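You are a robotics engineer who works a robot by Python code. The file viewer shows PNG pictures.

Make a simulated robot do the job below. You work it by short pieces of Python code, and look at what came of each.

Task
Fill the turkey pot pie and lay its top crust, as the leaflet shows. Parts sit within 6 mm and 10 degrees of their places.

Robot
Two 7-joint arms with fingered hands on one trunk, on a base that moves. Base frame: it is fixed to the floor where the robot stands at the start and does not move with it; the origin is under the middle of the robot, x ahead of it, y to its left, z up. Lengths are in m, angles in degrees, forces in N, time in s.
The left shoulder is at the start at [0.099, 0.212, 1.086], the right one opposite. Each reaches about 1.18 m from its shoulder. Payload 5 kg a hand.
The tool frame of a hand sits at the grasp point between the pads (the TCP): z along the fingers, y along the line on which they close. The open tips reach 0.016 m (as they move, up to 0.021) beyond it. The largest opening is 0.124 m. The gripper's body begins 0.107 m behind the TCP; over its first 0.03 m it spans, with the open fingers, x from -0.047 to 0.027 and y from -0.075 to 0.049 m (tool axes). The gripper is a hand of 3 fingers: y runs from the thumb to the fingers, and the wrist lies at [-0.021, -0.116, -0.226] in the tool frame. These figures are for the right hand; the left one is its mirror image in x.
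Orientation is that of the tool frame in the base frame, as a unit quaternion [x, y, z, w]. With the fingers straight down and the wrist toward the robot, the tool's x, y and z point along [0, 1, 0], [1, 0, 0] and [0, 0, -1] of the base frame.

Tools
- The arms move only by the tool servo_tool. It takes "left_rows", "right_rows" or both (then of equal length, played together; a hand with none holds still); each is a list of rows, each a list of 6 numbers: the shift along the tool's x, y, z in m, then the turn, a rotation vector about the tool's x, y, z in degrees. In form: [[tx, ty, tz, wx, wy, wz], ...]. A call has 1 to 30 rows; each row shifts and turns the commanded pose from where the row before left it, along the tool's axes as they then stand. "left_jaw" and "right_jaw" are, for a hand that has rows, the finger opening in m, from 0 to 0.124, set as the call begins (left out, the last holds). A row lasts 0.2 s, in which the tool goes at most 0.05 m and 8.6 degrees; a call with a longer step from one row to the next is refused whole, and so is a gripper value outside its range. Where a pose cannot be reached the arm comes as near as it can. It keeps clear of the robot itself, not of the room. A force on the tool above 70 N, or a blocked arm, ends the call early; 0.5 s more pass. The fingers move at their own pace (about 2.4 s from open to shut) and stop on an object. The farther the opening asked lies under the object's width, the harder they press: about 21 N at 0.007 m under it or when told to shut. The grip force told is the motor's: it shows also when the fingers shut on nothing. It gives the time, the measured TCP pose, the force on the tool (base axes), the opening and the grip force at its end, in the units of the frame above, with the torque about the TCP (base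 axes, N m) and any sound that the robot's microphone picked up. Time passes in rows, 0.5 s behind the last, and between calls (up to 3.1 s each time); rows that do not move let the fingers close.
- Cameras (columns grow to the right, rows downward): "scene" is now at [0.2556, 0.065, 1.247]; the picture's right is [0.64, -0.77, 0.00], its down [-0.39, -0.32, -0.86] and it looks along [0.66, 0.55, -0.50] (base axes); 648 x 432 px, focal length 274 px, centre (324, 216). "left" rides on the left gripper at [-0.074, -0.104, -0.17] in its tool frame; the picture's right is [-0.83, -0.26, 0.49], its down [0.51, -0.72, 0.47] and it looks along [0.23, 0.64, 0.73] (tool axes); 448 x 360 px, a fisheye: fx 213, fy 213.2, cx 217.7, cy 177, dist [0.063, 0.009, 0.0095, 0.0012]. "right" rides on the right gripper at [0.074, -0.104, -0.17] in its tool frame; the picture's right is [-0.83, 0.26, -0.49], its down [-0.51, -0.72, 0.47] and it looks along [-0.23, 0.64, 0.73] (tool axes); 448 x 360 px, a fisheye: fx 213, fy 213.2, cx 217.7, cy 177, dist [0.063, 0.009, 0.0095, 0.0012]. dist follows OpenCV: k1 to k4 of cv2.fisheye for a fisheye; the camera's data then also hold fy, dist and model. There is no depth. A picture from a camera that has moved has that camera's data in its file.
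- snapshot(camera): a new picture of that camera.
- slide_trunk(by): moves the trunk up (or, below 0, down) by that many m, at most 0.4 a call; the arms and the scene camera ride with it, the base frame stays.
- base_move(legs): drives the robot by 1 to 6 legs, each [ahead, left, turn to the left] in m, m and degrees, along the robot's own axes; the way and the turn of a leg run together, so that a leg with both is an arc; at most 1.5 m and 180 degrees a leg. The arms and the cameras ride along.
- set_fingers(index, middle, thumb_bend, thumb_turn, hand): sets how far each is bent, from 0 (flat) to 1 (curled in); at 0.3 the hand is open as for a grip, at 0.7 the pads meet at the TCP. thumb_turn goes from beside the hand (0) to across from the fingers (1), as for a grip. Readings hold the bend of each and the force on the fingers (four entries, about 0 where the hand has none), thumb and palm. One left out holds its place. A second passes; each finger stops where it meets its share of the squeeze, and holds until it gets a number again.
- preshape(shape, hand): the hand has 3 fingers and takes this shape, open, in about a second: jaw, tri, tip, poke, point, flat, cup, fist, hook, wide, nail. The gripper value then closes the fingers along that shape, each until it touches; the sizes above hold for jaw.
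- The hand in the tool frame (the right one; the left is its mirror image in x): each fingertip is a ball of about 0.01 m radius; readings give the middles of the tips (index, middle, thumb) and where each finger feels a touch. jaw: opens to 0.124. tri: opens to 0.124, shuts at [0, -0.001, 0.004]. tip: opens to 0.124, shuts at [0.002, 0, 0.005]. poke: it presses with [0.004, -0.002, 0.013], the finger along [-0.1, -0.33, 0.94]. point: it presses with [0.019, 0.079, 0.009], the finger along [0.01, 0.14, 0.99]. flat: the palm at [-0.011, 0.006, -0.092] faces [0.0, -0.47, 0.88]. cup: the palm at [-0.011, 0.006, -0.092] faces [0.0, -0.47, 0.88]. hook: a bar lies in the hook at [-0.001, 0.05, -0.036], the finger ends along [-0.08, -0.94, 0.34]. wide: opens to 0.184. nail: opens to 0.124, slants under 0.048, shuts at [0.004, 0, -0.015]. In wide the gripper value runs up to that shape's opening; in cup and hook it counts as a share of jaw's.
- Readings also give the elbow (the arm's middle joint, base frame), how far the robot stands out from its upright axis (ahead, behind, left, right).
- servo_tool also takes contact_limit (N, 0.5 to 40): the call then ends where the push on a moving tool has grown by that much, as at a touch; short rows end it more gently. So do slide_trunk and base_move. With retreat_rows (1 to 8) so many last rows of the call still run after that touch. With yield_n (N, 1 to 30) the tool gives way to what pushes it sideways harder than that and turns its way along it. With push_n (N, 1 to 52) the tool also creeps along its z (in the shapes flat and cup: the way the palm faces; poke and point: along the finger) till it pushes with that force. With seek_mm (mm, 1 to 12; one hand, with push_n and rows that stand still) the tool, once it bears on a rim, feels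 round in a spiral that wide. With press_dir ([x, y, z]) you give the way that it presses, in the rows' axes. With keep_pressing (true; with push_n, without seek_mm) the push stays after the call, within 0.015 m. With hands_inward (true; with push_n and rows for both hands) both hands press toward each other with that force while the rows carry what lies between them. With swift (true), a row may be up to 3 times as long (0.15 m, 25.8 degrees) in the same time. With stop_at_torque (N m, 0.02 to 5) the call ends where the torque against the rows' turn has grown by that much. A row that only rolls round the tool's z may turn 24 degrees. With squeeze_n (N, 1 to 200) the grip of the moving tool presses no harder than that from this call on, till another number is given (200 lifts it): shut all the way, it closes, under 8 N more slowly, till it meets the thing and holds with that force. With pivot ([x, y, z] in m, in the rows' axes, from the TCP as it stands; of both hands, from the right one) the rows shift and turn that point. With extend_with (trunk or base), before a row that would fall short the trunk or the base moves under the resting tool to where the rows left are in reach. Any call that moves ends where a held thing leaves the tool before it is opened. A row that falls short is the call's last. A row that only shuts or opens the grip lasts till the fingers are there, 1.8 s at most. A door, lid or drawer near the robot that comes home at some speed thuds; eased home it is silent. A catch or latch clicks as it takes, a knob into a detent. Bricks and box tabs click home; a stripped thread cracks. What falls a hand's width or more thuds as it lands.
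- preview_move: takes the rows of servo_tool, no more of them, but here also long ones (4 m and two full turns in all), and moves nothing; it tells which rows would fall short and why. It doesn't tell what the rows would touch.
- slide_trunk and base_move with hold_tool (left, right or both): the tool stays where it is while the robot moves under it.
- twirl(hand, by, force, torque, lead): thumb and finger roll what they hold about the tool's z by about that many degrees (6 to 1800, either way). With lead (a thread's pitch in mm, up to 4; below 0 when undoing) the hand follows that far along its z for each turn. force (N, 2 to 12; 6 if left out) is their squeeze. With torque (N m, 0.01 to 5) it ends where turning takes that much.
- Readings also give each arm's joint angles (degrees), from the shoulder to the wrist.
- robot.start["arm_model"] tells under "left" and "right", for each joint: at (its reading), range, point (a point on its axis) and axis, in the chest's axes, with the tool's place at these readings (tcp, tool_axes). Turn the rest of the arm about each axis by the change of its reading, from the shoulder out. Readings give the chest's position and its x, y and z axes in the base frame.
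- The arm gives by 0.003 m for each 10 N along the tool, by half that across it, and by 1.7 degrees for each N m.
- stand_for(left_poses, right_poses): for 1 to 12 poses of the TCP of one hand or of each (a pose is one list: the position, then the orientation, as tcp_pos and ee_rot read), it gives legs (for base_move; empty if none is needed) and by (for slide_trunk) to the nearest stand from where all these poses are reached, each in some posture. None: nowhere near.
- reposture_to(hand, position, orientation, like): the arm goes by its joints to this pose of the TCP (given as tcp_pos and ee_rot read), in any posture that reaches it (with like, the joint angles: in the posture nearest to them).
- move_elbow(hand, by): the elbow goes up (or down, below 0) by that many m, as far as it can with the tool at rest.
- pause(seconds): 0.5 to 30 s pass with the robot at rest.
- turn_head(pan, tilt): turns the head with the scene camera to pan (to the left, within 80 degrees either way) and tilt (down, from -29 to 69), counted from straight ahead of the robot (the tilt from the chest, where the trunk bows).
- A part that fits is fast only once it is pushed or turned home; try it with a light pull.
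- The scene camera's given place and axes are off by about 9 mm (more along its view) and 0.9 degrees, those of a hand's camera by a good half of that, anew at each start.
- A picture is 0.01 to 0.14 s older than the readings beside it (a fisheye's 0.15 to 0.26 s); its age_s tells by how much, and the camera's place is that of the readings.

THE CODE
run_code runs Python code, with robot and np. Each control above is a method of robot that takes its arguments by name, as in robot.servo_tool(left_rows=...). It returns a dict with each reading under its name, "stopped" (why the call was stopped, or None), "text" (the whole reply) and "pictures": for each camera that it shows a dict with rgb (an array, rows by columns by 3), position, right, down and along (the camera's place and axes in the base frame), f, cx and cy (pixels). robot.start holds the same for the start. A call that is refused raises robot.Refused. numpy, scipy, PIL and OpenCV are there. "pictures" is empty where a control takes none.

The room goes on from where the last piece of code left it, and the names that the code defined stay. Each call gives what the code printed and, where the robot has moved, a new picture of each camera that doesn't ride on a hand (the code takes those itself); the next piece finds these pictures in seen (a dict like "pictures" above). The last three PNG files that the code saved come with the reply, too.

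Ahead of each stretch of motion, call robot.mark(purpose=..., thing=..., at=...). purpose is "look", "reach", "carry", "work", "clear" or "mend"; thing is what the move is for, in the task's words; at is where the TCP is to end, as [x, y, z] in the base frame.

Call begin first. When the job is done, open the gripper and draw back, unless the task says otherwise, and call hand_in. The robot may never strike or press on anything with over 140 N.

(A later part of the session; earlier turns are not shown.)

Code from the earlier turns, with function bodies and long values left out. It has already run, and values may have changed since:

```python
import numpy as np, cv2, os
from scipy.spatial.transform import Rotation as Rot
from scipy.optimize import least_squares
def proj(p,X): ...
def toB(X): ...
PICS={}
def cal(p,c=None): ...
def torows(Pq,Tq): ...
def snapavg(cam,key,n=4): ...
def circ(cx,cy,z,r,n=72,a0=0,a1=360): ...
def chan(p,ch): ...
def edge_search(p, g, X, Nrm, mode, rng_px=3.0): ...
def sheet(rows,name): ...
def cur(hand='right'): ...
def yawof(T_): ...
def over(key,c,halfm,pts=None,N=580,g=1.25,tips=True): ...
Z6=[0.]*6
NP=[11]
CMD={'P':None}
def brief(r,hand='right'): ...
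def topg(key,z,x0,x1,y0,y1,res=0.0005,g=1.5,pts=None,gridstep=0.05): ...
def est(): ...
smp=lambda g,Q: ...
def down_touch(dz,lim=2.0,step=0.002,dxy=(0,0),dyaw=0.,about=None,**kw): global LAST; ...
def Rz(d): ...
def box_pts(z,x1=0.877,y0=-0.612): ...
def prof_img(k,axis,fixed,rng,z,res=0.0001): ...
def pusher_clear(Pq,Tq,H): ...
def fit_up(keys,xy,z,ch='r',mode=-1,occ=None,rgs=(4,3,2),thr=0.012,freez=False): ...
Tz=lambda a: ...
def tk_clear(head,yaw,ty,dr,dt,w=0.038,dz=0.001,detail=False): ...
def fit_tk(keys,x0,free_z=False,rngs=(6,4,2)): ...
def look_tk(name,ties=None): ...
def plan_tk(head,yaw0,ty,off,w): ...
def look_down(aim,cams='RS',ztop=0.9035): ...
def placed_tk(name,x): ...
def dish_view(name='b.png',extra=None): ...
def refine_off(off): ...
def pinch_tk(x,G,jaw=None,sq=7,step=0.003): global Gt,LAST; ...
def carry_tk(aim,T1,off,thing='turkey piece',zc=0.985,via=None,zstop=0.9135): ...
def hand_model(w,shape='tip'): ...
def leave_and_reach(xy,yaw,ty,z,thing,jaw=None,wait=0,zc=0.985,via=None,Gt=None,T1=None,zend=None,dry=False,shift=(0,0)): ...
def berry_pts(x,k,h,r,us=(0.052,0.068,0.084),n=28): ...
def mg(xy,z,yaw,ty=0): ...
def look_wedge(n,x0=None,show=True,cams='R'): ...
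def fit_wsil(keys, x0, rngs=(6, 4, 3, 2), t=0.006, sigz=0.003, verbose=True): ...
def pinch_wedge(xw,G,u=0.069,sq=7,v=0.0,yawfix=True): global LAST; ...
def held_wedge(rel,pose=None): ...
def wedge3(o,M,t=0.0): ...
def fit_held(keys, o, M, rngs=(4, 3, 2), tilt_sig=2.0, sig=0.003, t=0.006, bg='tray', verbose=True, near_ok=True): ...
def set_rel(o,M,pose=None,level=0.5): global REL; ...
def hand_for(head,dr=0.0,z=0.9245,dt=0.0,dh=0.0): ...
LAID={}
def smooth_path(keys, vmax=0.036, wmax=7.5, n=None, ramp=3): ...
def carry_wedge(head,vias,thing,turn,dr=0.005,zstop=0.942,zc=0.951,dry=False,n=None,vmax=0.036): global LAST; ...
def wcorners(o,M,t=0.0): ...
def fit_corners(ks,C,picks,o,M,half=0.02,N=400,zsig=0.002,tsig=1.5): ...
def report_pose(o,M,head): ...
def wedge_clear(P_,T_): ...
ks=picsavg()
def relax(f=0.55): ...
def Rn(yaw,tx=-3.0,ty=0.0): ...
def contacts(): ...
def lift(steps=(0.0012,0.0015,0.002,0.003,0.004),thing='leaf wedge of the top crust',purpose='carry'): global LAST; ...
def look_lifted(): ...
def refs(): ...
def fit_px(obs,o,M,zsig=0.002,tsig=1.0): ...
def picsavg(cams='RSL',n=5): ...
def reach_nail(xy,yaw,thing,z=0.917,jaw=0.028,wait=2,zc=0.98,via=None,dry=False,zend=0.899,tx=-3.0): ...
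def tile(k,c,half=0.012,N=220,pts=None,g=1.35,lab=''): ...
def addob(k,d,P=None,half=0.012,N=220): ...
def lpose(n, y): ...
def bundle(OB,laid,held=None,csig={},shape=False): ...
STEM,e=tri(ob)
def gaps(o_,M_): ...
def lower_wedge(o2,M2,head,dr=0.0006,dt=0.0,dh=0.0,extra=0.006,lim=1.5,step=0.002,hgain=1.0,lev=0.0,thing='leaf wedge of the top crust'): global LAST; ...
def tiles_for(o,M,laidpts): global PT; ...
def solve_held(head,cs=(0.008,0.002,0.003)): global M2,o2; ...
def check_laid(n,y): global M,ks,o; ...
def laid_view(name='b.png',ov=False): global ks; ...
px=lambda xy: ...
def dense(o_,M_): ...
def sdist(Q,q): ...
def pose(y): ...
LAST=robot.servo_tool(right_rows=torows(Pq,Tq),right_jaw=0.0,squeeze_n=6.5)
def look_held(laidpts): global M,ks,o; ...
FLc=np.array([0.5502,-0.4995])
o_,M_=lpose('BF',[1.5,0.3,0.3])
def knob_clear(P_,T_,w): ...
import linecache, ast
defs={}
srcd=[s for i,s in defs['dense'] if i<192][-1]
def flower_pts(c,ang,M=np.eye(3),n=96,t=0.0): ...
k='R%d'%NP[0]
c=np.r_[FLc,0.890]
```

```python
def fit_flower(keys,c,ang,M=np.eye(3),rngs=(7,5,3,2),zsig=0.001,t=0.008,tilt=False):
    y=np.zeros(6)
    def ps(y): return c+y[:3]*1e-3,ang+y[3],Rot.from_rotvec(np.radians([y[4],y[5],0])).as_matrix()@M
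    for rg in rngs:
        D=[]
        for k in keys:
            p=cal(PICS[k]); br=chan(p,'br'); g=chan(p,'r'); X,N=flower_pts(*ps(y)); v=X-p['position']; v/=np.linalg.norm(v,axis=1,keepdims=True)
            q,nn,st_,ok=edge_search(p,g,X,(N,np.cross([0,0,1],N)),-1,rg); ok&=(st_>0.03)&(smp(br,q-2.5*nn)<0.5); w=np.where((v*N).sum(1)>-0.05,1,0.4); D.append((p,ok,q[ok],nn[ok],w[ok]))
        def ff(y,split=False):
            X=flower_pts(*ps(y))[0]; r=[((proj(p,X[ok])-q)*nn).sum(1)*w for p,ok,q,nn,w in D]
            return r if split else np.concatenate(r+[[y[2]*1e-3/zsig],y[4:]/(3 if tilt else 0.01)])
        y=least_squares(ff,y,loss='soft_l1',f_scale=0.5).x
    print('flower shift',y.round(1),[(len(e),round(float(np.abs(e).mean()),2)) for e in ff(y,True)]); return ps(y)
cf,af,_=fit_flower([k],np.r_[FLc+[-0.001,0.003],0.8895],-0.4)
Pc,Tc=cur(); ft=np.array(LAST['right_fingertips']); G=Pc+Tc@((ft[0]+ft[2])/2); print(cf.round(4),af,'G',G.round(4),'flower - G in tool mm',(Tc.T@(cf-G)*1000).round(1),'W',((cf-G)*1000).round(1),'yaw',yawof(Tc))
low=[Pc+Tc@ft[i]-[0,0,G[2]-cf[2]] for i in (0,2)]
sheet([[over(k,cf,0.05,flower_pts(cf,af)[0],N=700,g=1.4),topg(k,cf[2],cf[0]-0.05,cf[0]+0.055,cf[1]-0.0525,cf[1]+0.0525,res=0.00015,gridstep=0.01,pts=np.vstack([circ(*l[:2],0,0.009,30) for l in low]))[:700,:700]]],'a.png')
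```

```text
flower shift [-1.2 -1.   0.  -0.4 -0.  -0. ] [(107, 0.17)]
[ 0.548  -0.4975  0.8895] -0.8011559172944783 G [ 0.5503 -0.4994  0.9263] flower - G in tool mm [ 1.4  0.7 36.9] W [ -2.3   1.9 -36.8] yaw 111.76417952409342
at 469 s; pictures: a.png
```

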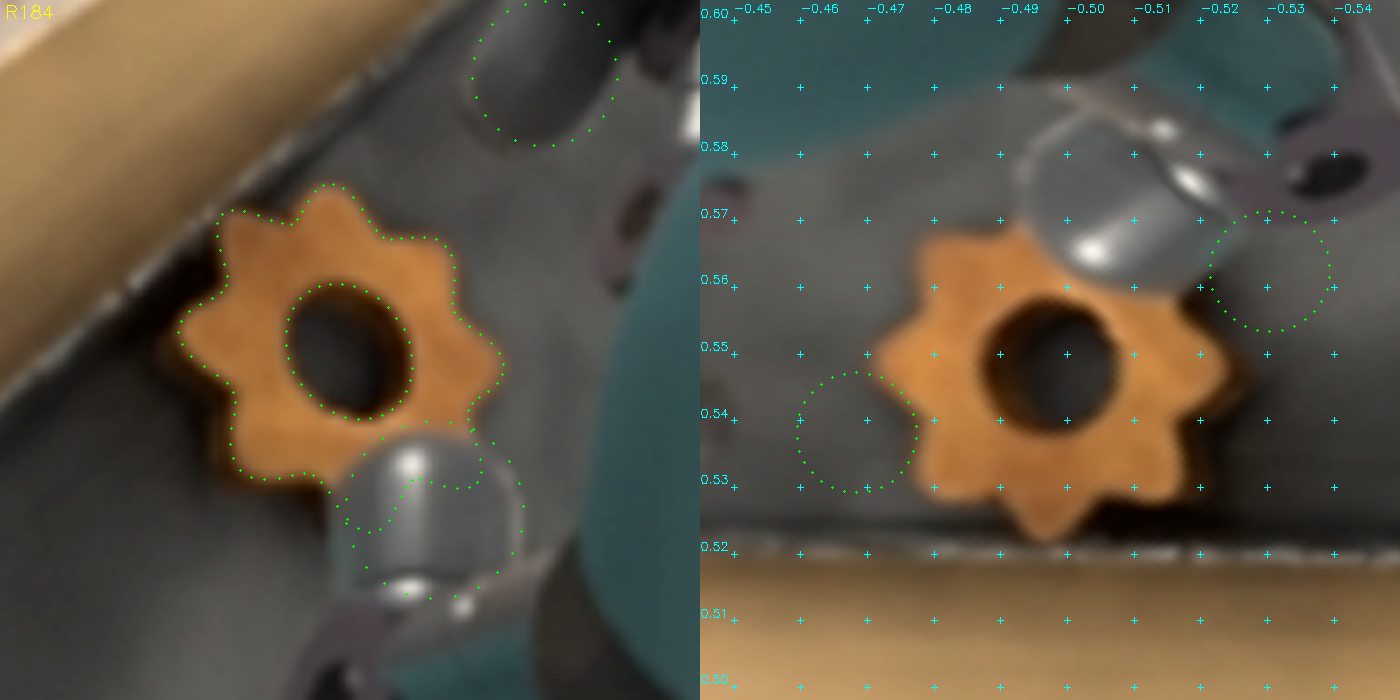

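```python
robot.mark(purpose='reach',thing='pastry flower',at=toB(Pc+[-0.0028,0.0024,-0.031]).tolist())
down_touch(0.036,lim=1.5,step=0.004,dxy=(-0.0027,0.0023)); contacts()
def look_flower(c,a,**kw):
    global k,G
    NP[0]+=1; k='R%d'%NP[0]; snapavg('right',k); snapavg('scene','S'+k[1:]); c,a,M_=fit_flower([k],c,a,**kw)
    Pc,Tc=cur(); ft=np.array(LAST['right_fingertips']); G=Pc+Tc@((ft[0]+ft[2])/2); print(c.round(4),round(a,1),'G',G.round(4),'flower - G in tool mm',(Tc.T@(c-G)*1000).round(1),'yaw %.1f'%yawof(Tc))
    sheet([[over(k,c,0.06,flower_pts(c,a,M_)[0],N=700,g=1.4),over('S'+k[1:],c+[0,0,0.01],0.07,None,N=700,tips=False,g=1.6)]],'a.png'); return c,a,M_
cf,af,_=look_flower(cf,af)
```

```text
t 471.3 stop stopped in row 7 (right hand): the force on the tool changed P [ 0.5501 -0.4943  0.8883] rd [ 0.5488 -0.4956  0.8889] yaw 111.9 F [-0.  -0.3  0. ] w 0.0466 ff [0.1, 0.0, 0.0, 0.0, 0.6, 0.0] q [105, 81, -84, 95, 126, -88, -101]
    ['right_fingertips: [[0.0028, 0.0327, -0.015], [-0.013, -0.0042, -0.0572], [0.0033, -0.0338, -0.0171]]', 'right_touch: [-, -, [-0.0022, -0.0257, -0.0055]]']
dist 0.0665 centre z [np.float64(0.9049), np.float64(0.9037)] contact - centre (x,y tool; down) mm [None, [-5.5, 8.1, 11.2]]
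flower shift [ 0.4  0.3 -0.4 -0.  -0.   0. ] [(113, 0.2)]
[ 0.5484 -0.4972  0.8891] -0.8 G [ 0.5478 -0.4967  0.9043] flower - G in tool mm [-0.4 -1.4 15.1] yaw 111.9
at 471 s; pictures: scene, a.png
```

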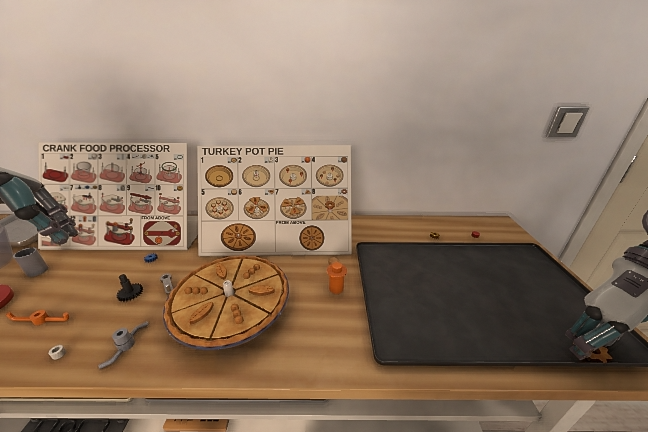

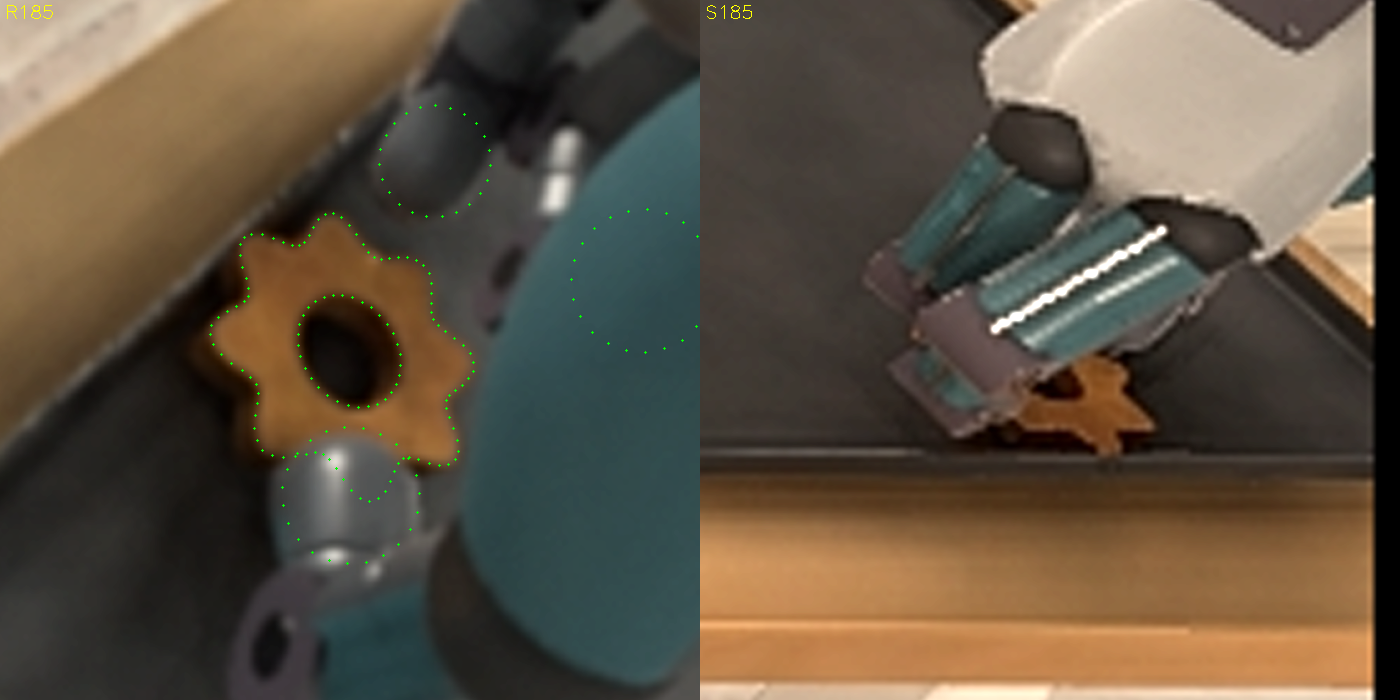

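```python
P0,T0=est(); sh=T0@[0.0003,-0.0016,0]; sh[2]=0
Pq=[P0,P0+sh*0.5+[0,0,0.0008],P0+sh+[0,0,0.0003]]+[P0+sh-[0,0,z] for z in np.arange(0.0025,0.014,0.0025)]
robot.mark(purpose='mend',thing='pastry flower',at=toB(P0+sh-[0,0,0.008]).tolist())
LAST=robot.servo_tool(right_rows=torows(Pq,[T0]*len(Pq)),contact_limit=1.5); brief(LAST); contacts(); CMD['P']=Pq[-1].copy(); CMD['T']=T0; CMD['zfree']=True
cf,af,_=look_flower(cf,af)
```

```text
t 473.2 stop stopped in row 7 (right hand): the force on the tool changed P [ 0.5516 -0.4966  0.8799] rd [ 0.5513 -0.4965  0.8819] yaw 111.9 F [-0.3  0.3 -0.6] w 0.0466 ff [0.3, 0.1, 0.0, 0.0, 0.4, 0.0] q [104, 81, -84, 95, 126, -88, -102]
    ['right_fingertips: [[0.0028, 0.0327, -0.015], [-0.013, -0.0042, -0.0572], [0.0029, -0.0339, -0.0158]]', 'right_touch: [-, -, [0.0012, -0.0305, -0.0089]]']
dist 0.0666 centre z [np.float64(0.8965), np.float64(0.894)] contact - centre (x,y tool; down) mm [None, [-1.7, 3.4, 6.7]]
flower shift [ 0.6  0.4 -1.1  0.9 -0.   0. ] [(113, 0.29)]
[ 0.549  -0.4968  0.888 ] 0.1 G [ 0.5495 -0.4989  0.8952] flower - G in tool mm [-0.4  1.8  7.3] yaw 111.9
at 473 s; pictures: scene, a.png
```

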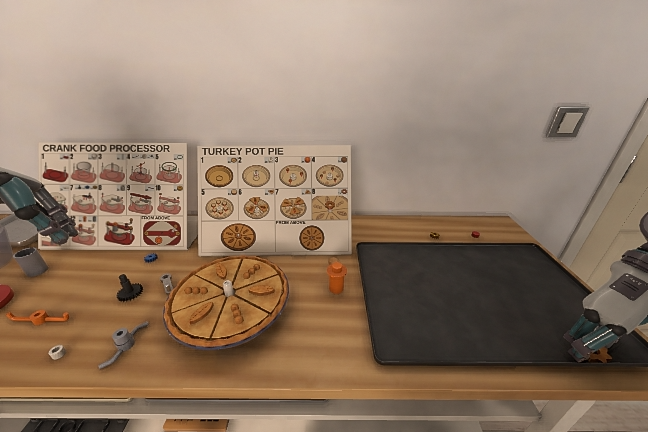

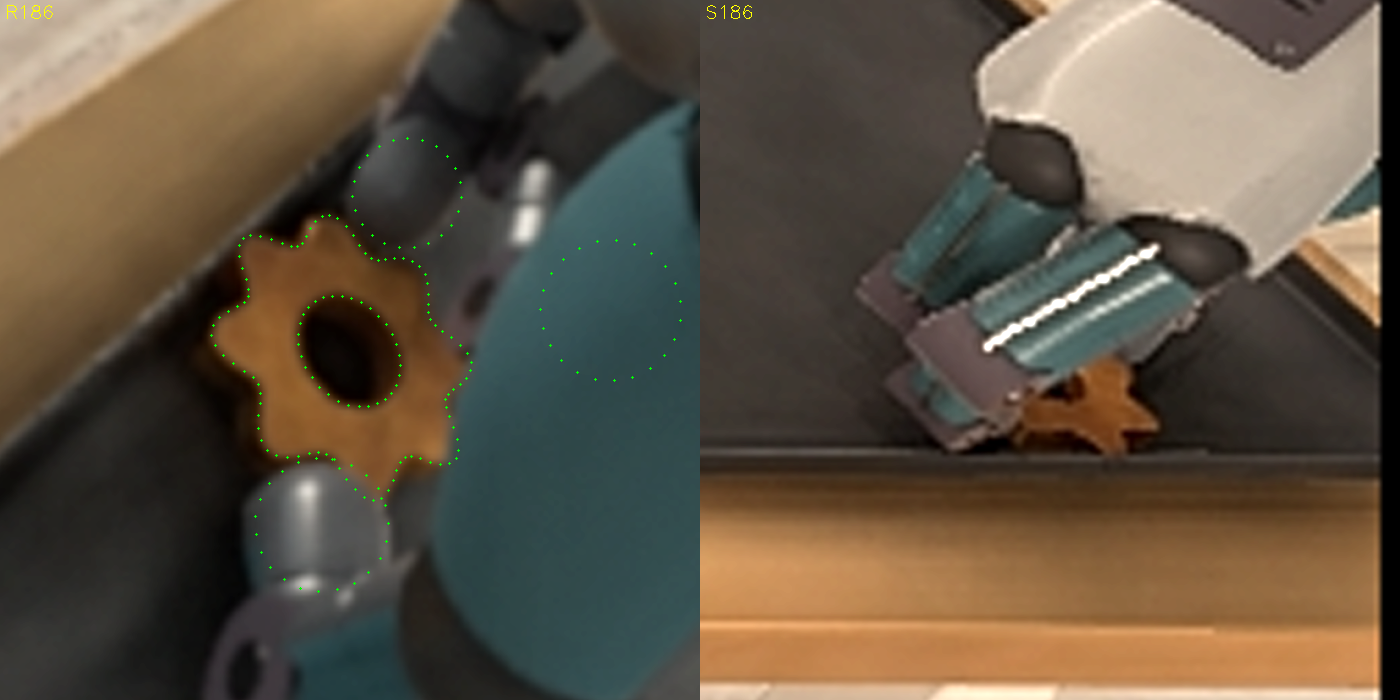

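```python
robot.mark(purpose='reach',thing='pastry flower',at=toB(est()[0]).tolist())
LAST=robot.servo_tool(right_rows=[Z6],right_jaw=0.0,squeeze_n=6,push_n=3); brief(LAST); contacts(); CMD['zfree']=True
cf,af,_=look_flower(cf,af)
```

```text
t 474.6 stop  P [ 0.5506 -0.496   0.8794] rd [ 0.5518 -0.4989  0.8797] yaw 111.8 F [ 0.5 -0.2  2.6] w 0.0436 ff [5.2, 0.0, 0.0, 0.1, 6.9, 0.0] q [104, 81, -84, 95, 126, -88, -102]
    ['right_fingertips: [[0.0026, 0.0319, -0.0156], [-0.0133, -0.0049, -0.0669], [0.0032, -0.0321, -0.0171]]', 'right_touch: [[0.0048, 0.025, -0.0119], -, [0.0019, -0.0249, -0.0116]]']
dist 0.064 centre z [np.float64(0.8966), np.float64(0.8948)] contact - centre (x,y tool; down) mm [[2.2, -6.9, 4.0], [-1.3, 7.2, 5.1]]
flower shift [-1.1  1.   0.1  1.  -0.   0. ] [(96, 0.21)]
[ 0.5479 -0.4957  0.8881] 1.0 G [ 0.5483 -0.4979  0.8957] flower - G in tool mm [-0.5  1.7  7.7] yaw 111.8
at 475 s; pictures: scene, a.png
```

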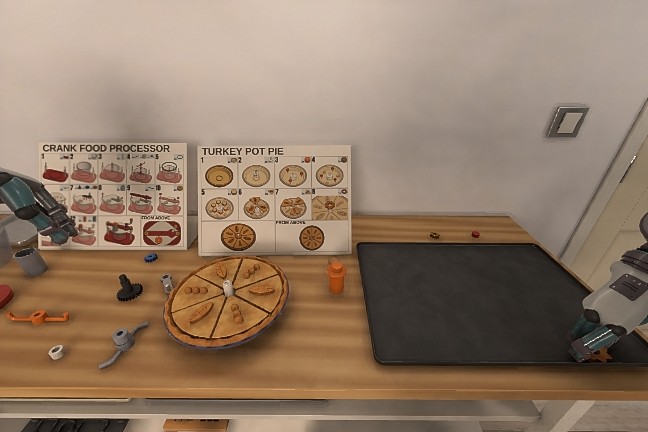

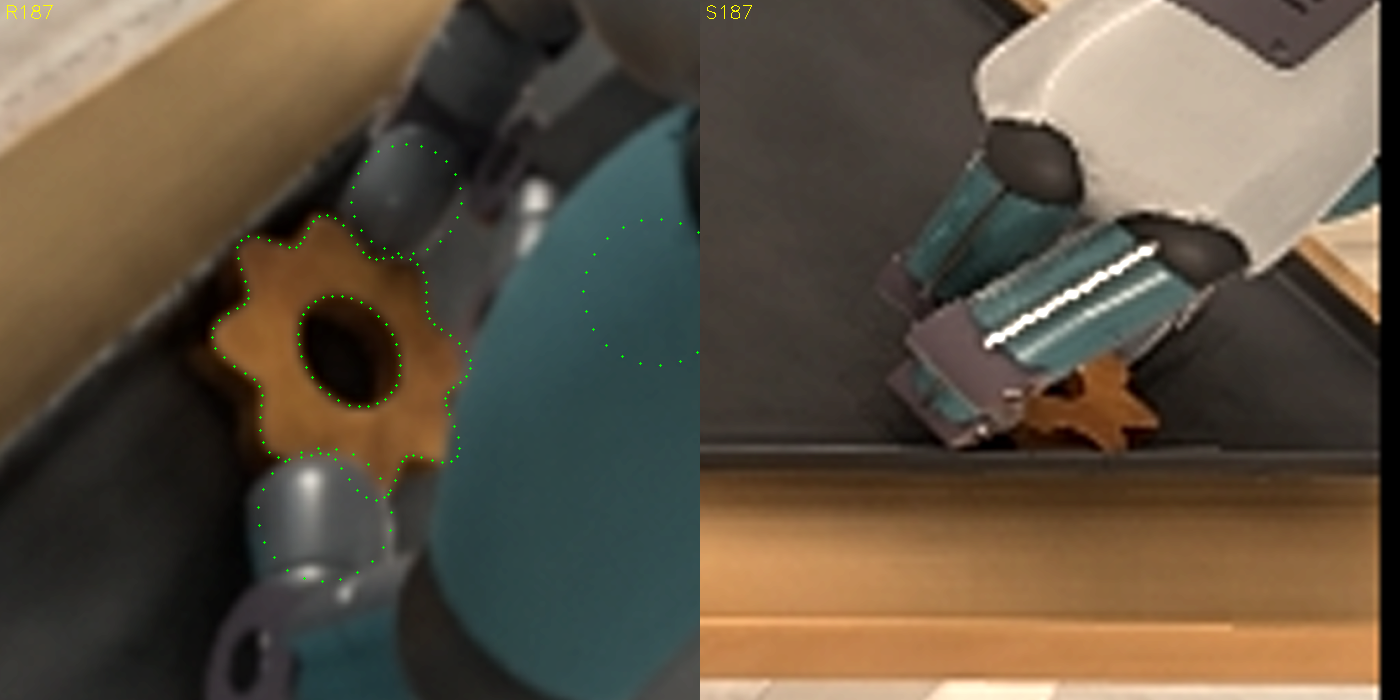

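```python
P0,T0=est(); Pq=[P0]+[P0+[x_,0,z] for x_,z in zip((0,0.0003,0.0008,0.0015,0.002),np.cumsum((0.0012,0.0015,0.002,0.003,0.004)))]
robot.mark(purpose='carry',thing='pastry flower',at=toB(Pq[-1]).tolist())
LAST=robot.servo_tool(right_rows=torows(Pq,[T0]*len(Pq))); brief(LAST); contacts(); CMD['P']=Pq[-1].copy(); CMD['T']=T0; CMD['zfree']=True
cf,af,Mf=look_flower(cf+[0.002,0,0.010],af,tilt=True,zsig=0.002)
```

```text
t 476.1 stop  P [ 0.5536 -0.4952  0.8899] rd [ 0.5524 -0.4966  0.8916] yaw 111.8 F [ 0.2  0.1 -0.2] w 0.0428 ff [3.6, 0.0, 0.0, 0.0, 3.2, 0.0] q [105, 81, -84, 95, 126, -89, -101]
    ['right_fingertips: [[0.0027, 0.0316, -0.015], [-0.0126, -0.0024, -0.0713], [0.0032, -0.0305, -0.0163]]', 'right_touch: [[-0.0007, 0.0249, -0.0069], -, [0.001, -0.0226, -0.0101]]']
dist 0.0621 centre z [np.float64(0.9065), np.float64(0.9047)] contact - centre (x,y tool; down) mm [[-3.4, -6.7, 8.4], [-2.2, 7.9, 5.8]]
flower shift [-0.   1.2 -1.   0.8 -3.8 -3.5] [(107, 0.21)]
[ 0.5499 -0.4945  0.8971] 1.8 G [ 0.551  -0.4965  0.9056] flower - G in tool mm [0.2 1.8 8.6] yaw 111.8
at 476 s; pictures: scene, a.png
```

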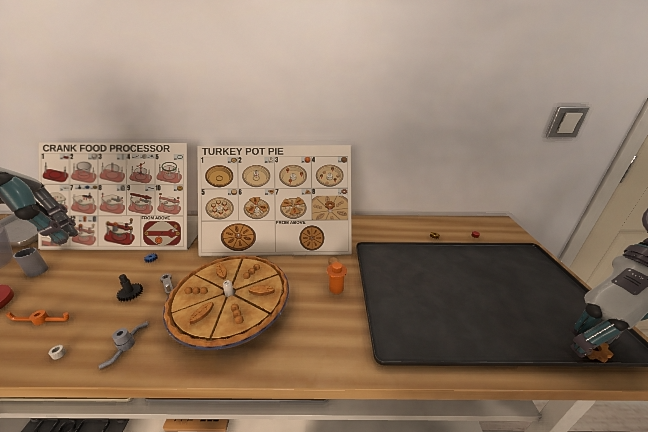

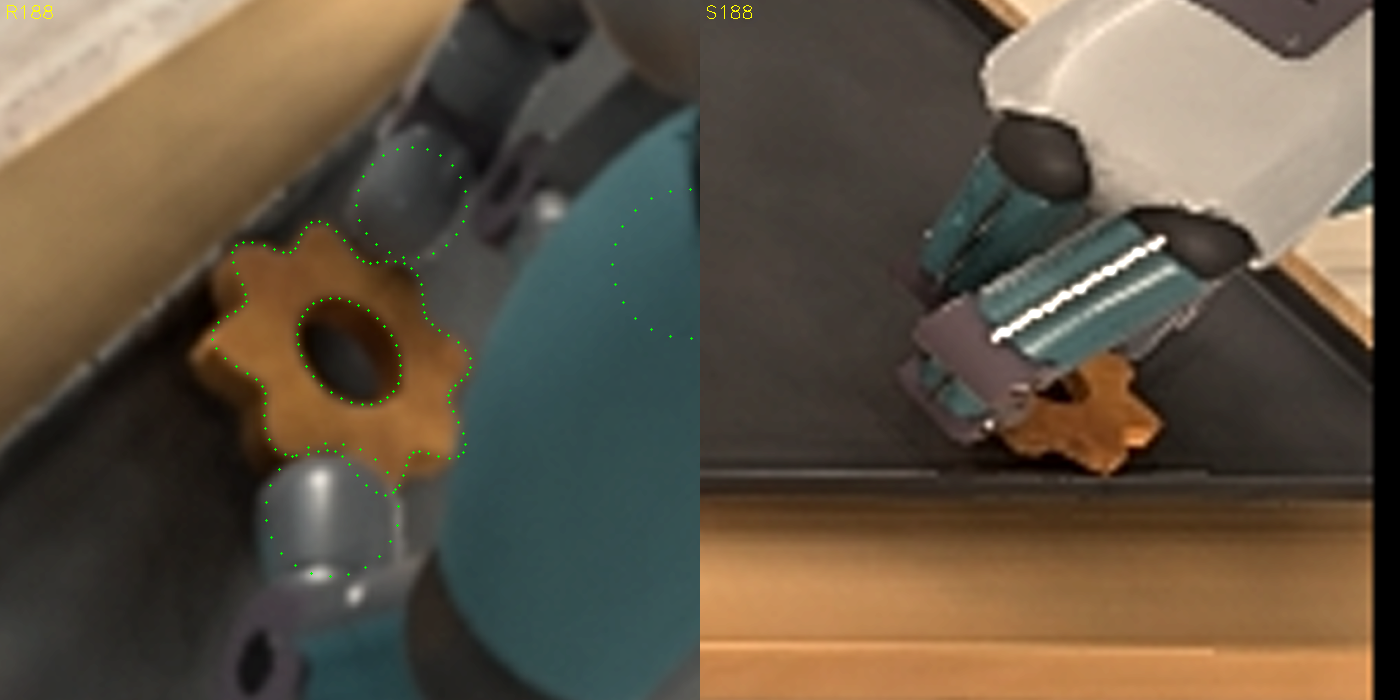

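```python
robot.mark(purpose='mend',thing='pastry flower',at=toB(est()[0]+[0.008,0,-0.010]).tolist())
down_touch(0.014,lim=1.5,step=0.0025,dxy=(0.008,0.0)); contacts()
cf2,af2,Mf2=look_flower(cf+[0.008,0,-0.008],af,tilt=True,zsig=0.002)
```

```text
t 477.6 stop stopped in row 5 (right hand): the force on the tool changed P [ 0.5619 -0.4955  0.8828] rd [ 0.5619 -0.4976  0.8834] yaw 111.8 F [ 0.5 -0.4  0.4] w 0.0424 ff [5.1, 0.0, 0.1, 0.0, 4.4, 0.0] q [104, 80, -84, 93, 126, -88, -102]
    ['right_fingertips: [[0.0027, 0.0316, -0.015], [-0.0126, -0.0024, -0.0713], [0.003, -0.0317, -0.0157]]', 'right_touch: [[-0.0005, 0.0248, -0.0074], -, [0.0006, -0.0226, -0.0104]]']
dist 0.0633 centre z [np.float64(0.8994), np.float64(0.8968)] contact - centre (x,y tool; down) mm [[-3.2, -6.8, 8.0], [-2.4, 9.1, 4.8]]
flower shift [ 0.2 -0.   0.  -0.5 -3.2 -1.9] [(106, 0.16)]
[ 0.5581 -0.4945  0.8892] 1.3 G [ 0.5597 -0.4973  0.8981] flower - G in tool mm [0.3 2.7 9.1] yaw 111.8
at 478 s; pictures: scene, a.png
```

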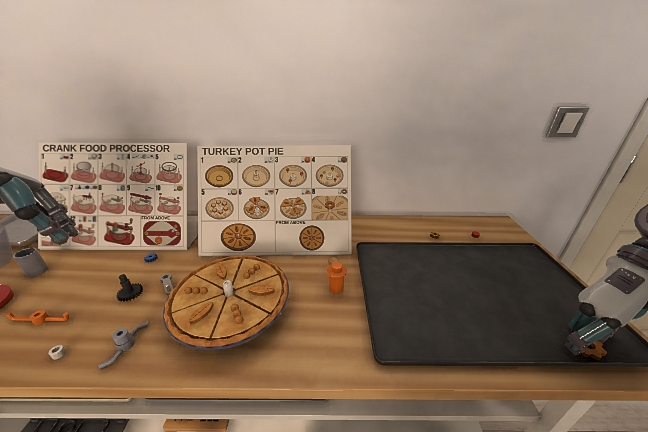

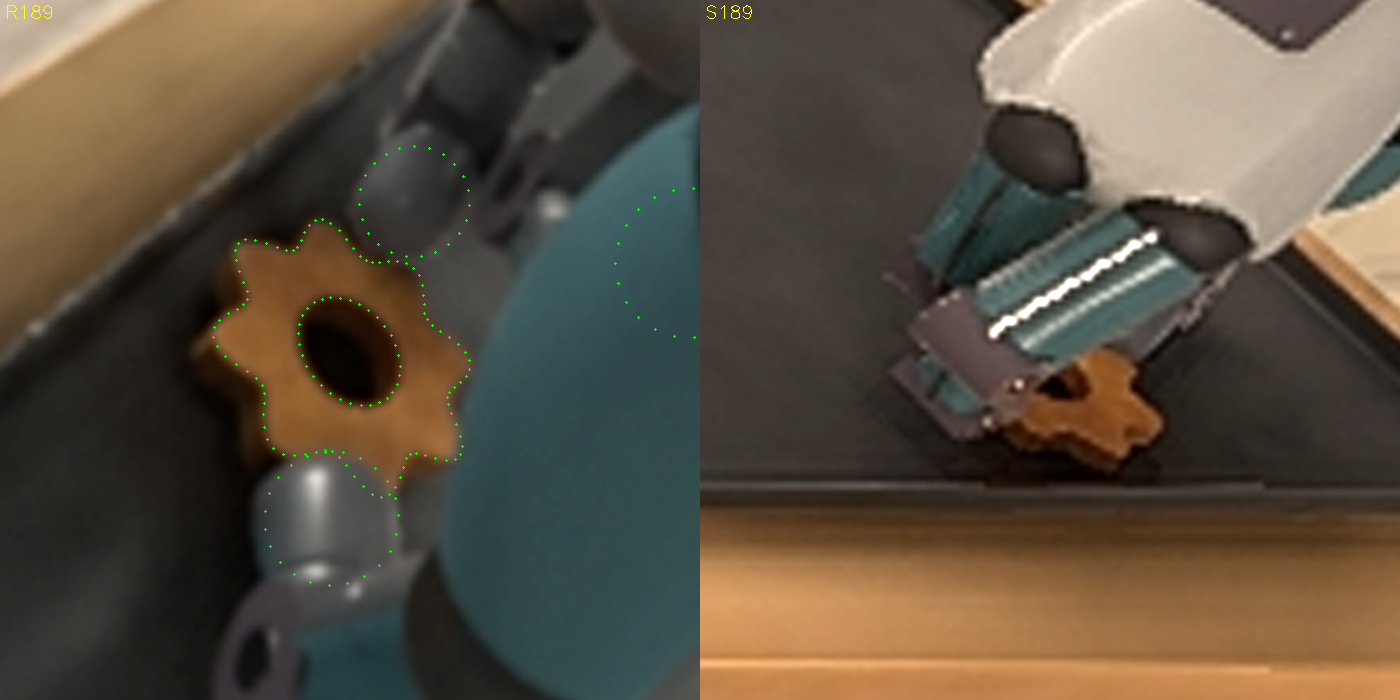

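```python
P0,T0=est(); ab=np.array([0.003,0,-0.008]); Pq=[P0,P0]; Tq=[T0,T0]
for f_,z in zip((0.5,1,1,1,1),(0.0005,0.002,0.004,0.006,0.008)):
    T_=T0@Rot.from_euler('x',4*f_,degrees=True).as_matrix(); Pq.append(P0+T0@ab-T_@ab-[0,0,z]); Tq.append(T_)
robot.mark(purpose='mend',thing='pastry flower',at=toB(Pq[-3]).tolist())
LAST=robot.servo_tool(right_rows=torows(Pq,Tq),right_jaw=0.047,contact_limit=2.0); brief(LAST); contacts(); CMD['P']=Pq[-1].copy(); CMD['T']=Tq[-1].copy(); CMD['zfree']=True
cf,af,Mf=look_flower(cf2-[0,0,0.001],af2,tilt=True,zsig=0.002)
```

```text
t 479.7 stop stopped in row 6 (right hand): the force on the tool changed P [ 0.5607 -0.4956  0.8806] rd [ 0.5608 -0.4979  0.881 ] yaw 112.2 F [-0.6  1.   0.6] w 0.0461 ff [1.3, 0.1, 0.0, 0.0, 0.0, 0.0] q [104, 80, -83, 96, 122, -87, -100]
    ['right_fingertips: [[0.0028, 0.0329, -0.0147], [-0.0139, -0.0047, -0.058], [0.0036, -0.0341, -0.0167]]', 'right_touch: [[0.0078, 0.0279, -0.0057], -, -]']
dist 0.067 centre z [np.float64(0.8948), np.float64(0.8977)] contact - centre (x,y tool; down) mm [[5.0, -5.0, 8.9], None]
flower shift [-0.6 -1.   0.5  1.2 -1.   0.2] [(106, 0.25)]
[ 0.5576 -0.4955  0.8887] 2.5 G [ 0.5579 -0.4971  0.8963] flower - G in tool mm [-0.3  1.7  7.5] yaw 112.2
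at 480 s; pictures: scene, a.png
```

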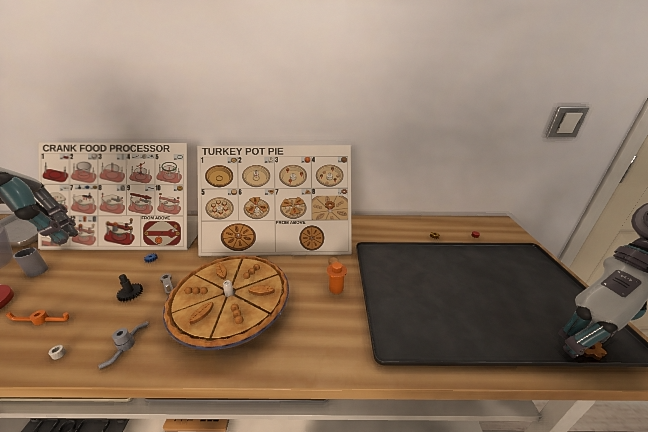

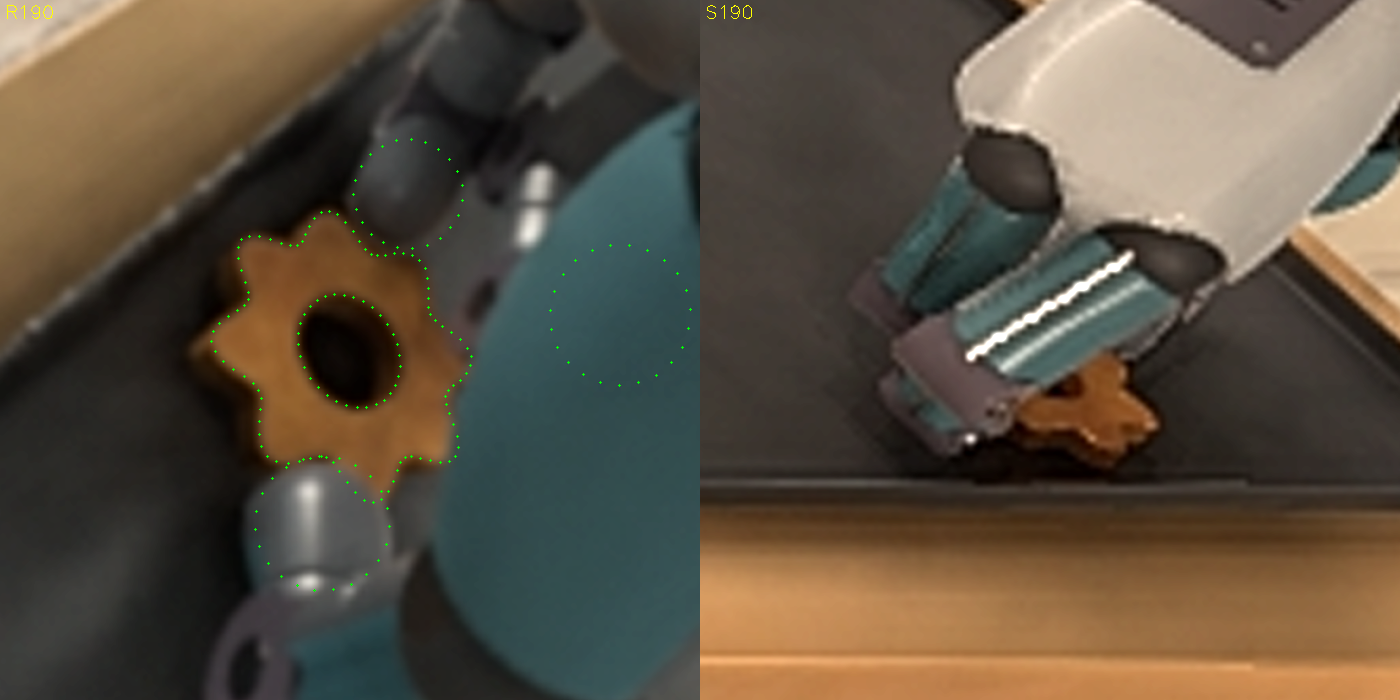

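```python
P0,T0=est(); ab=np.array([0.003,0.028,-0.005]); T_=T0@Rot.from_euler('x',-2.4,degrees=True).as_matrix(); P_=P0+T0@ab-T_@ab
LAST=robot.servo_tool(right_rows=torows([P0,P_],[T0,T_])); brief(LAST); contacts(); CMD['P']=P_; CMD['T']=T_; CMD['zfree']=True
LAST=robot.servo_tool(right_rows=[Z6],right_jaw=0.0,squeeze_n=5,push_n=3.5); brief(LAST); contacts(); CMD['zfree']=True
cf,af,Mf=look_flower(cf,af,tilt=True,zsig=0.002)
```

```text
t 480.4 stop  P [ 0.5619 -0.4951  0.8798] rd [ 0.5611 -0.4989  0.8801] yaw 112.2 F [-0.9 -0.   1.5] w 0.0459 ff [0.4, 0.0, 0.0, 0.0, 0.3, 0.0] q [104, 80, -83, 94, 124, -88, -101]
    ['right_fingertips: [[0.0024, 0.0323, -0.0137], [-0.0139, -0.0047, -0.058], [0.0036, -0.0341, -0.0167]]', 'right_touch: [[0.0045, 0.0264, -0.0094], -, [0.0019, -0.0247, -0.0141]]']
dist 0.0665 centre z [np.float64(0.8943), np.float64(0.8956)] contact - centre (x,y tool; down) mm [[2.1, -5.9, 4.4], [-1.7, 9.4, 2.4]]
t 481.7 stop  P [ 0.563  -0.4961  0.8784] rd [ 0.5613 -0.4971  0.879 ] yaw 112.1 F [0.7 0.  2.4] w 0.044 ff [5.5, 0.0, 0.0, 0.0, 5.5, 0.0] q [104, 80, -83, 94, 124, -88, -101]
    ['right_fingertips: [[0.003, 0.0317, -0.0152], [-0.0124, -0.0054, -0.0638], [0.0039, -0.0311, -0.0173]]', 'right_touch: [[0.0041, 0.0243, -0.0124], -, [0.0015, -0.0253, -0.0129]]']
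dist 0.0628 centre z [np.float64(0.8944), np.float64(0.895)] contact - centre (x,y tool; down) mm [[1.1, -7.4, 3.0], [-2.4, 5.8, 4.3]]
flower shift [ 2.6 -1.5  0.5  1.1 -0.   0.1] [(89, 0.17)]
[ 0.5602 -0.497   0.8892] 3.6 G [ 0.5599 -0.4975  0.8947] flower - G in tool mm [-0.5  0.3  5.5] yaw 112.1
at 482 s; pictures: scene, a.png
```

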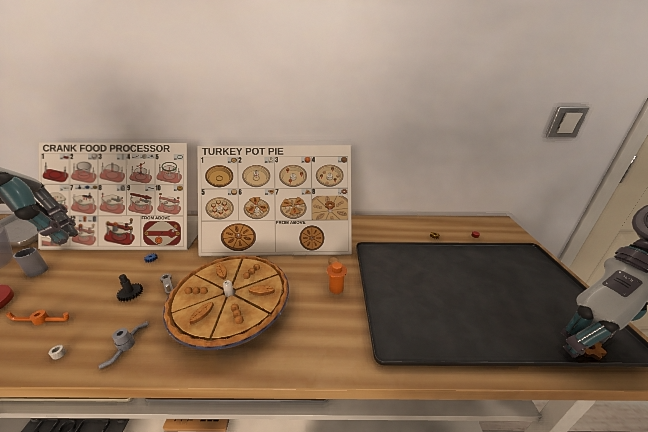

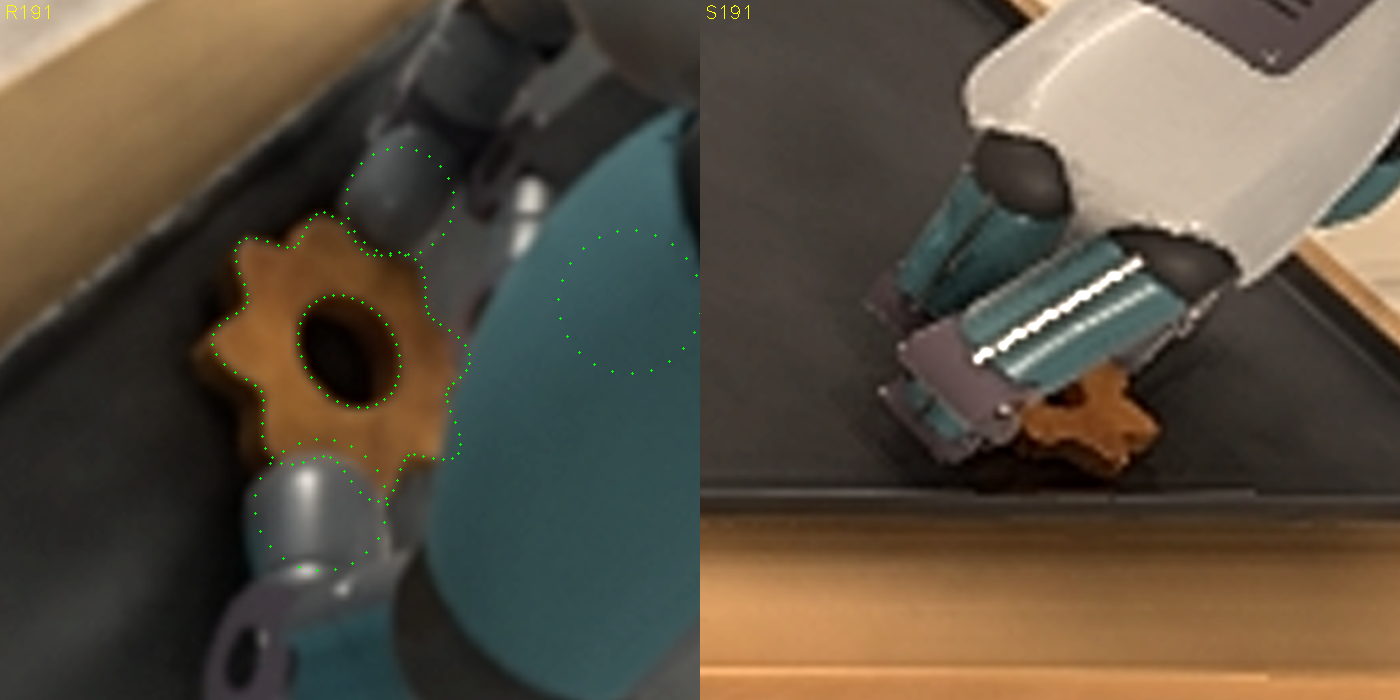

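```python
lift(thing='pastry flower')
cf,af,Mf=look_flower(cf+[0,0,0.010],af,tilt=True,zsig=0.002)
```

```text
t 483.3 stop  P [ 0.5609 -0.4973  0.8901] rd [ 0.5604 -0.4975  0.8904] yaw 112.2 F [0.2 0.8 1.6] w 0.044 ff [4.6, 0.0, 0.0, 0.0, 4.7, 0.1] q [104, 80, -82, 94, 125, -89, -100]
    ['right_fingertips: [[0.003, 0.0317, -0.0152], [-0.0125, -0.004, -0.0681], [0.0039, -0.0311, -0.0173]]', 'right_touch: [[0.0032, 0.0252, -0.0132], -, [0.0021, -0.0241, -0.0134]]']
dist 0.0628 centre z [np.float64(0.9061), np.float64(0.9067)] contact - centre (x,y tool; down) mm [[0.2, -6.5, 2.1], [-1.8, 7.0, 3.7]]
flower shift [-2.1 -1.   1.1  0.2 -0.6  0.5] [(95, 0.2)]
[ 0.5581 -0.4979  0.9003] 3.7 G [ 0.5578 -0.4986  0.9064] flower - G in tool mm [-0.6  0.4  6.1] yaw 112.2
at 483 s; pictures: scene, a.png
```

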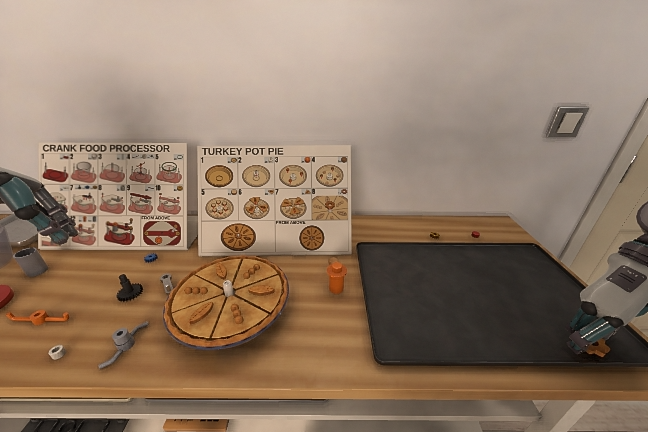

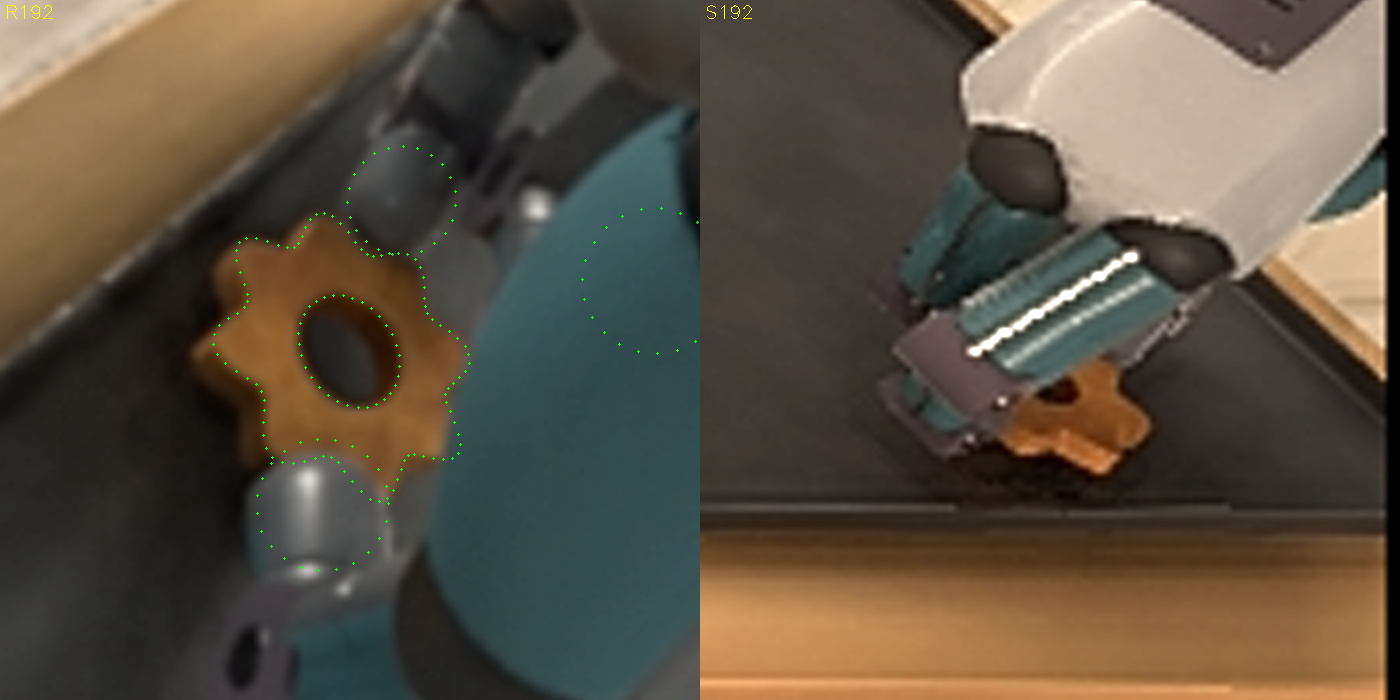

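```python
Pc,Tc=cur(); RF=(Tc.T@(cf-Pc),af-yawof(Tc)); print(RF)
P0,T0=est(); c0=P0+T0@RF[0]; turn=-45-af+0.5
keys=[(c0,0),(c0+[0.002,0.014,0.02],turn*0.02),((0.575,-0.40,0.936),turn*0.12),((0.605,-0.15,0.952),turn*0.52),((0.638,0.06,0.968),turn*0.86),((0.657,0.17,0.973),turn*0.99),(np.r_[STEM[:2],0.971],turn)]
S=smooth_path([(np.array(p_),h) for p_,h in keys],n=29); Tq=[Rz(s[3])@T0 for s in S]; Pq=[s[:3]-T_@RF[0] for s,T_ in zip(S,Tq)]; rows=torows(Pq,Tq); RR=np.array(rows)
print('step',np.linalg.norm(RR[:,:3],axis=1).max().round(3),'turn',np.linalg.norm(RR[:,3:],axis=1).max().round(1),'pusher',pusher_clear(Pq,Tq,hand_model(0.044,'nail')),'stem',min(knob_clear(P_,T_,0.044)['stem'] for P_,T_ in zip(Pq[-10:],Tq[-10:])))
T_=Tq[-1]; P_=np.r_[STEM[:2],0.9325]-T_@RF[0]; print('at the end',knob_clear(P_,T_,0.044),knob_clear(P_,T_,0.047),'yaw',yawof(T_))
pv=robot.preview_move(right_rows=rows)['text']; print(pv[:60]); assert pv.startswith('every')
robot.mark(purpose='carry',thing='pastry flower',at=toB(P_).tolist())
LAST=robot.servo_tool(right_rows=rows); brief(LAST); contacts(); CMD['P']=Pq[-1].copy(); CMD['T']=Tq[-1].copy(); CMD['zfree']=False; relax()
def look_fl3():
    global ks,cfp,afp
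    NP[0]+=1; ks=[]
    for c in 'RSL':
        k='%s%d'%(c,NP[0]); snapavg({'R':'right','S':'scene','L':'left'}[c],k,n=5); ks.append(k)
        if c=='L': PICS[k]['position']=PICS[k]['position']+[0,0.0025,0]
        if c=='S': PICS[k]['position']=PICS[k]['position']-[0.002,0,-0.001]
    Pc,Tc=cur(); cfp=Pc+Tc@RF[0]; afp=RF[1]+yawof(Tc); print('pred',cfp.round(4),round(afp,1),'to stem mm',((cfp-STEM)*1000).round(1))
    X=np.vstack([flower_pts(cfp,afp)[0],circ(*STEM,0.0075,20)])
    sheet([[over(k,np.r_[STEM[:2],0.95],0.05,X,N=660,tips=False) for k in ks]],'a.png'); sheet([[over(k,np.r_[STEM[:2],0.95],0.05,None,N=660,tips=False) for k in ks]],'b.png')
look_fl3()
```

```text
(array([ 0.0029,  0.0007, -0.0102]), np.float64(-108.4711244289603))
step 0.031 turn 2.3 pusher 70.2 stem 15.4
at the end {'LA': 40.4, 'LC': 6.5, 'LB': 16.1, 'BD': 8.2, 'BE': 13.2, 'BF': 36.8, 'stem': 10.3} {'LA': 41.1, 'LC': 6.5, 'LB': 16.1, 'BD': 8.2, 'BE': 13.2, 'BF': 36.8, 'stem': 10.3} yaw 63.83373635952312
every row is in reach
right fingertips at the last pose, as 
t 488.9 stop stopped in row 27 (right hand): the held thing left the tool P [0.6522 0.1219 0.9626] rd [0.6499 0.1213 0.9633] yaw 66.5 F [-0.8 -0.6  0.5] w 0.0321 ff [0.0, 0.1, 0.1, 0.0, 0.0, 0.0] q [117, 31, -89, 110, 78, -54, 16]
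    ['right_fingertips: [[0.0025, 0.025, -0.0137], [-0.0128, -0.0034, -0.0572], [0.0011, -0.0273, -0.0161]]']
no touch
relax mm [ -7.4 -38.8   0. ]
pred [0.6489 0.1236 0.9728] -41.8 to stem mm [-12.9 -71.2  22.6]
at 490 s; pictures: scene, a.png, b.png
```

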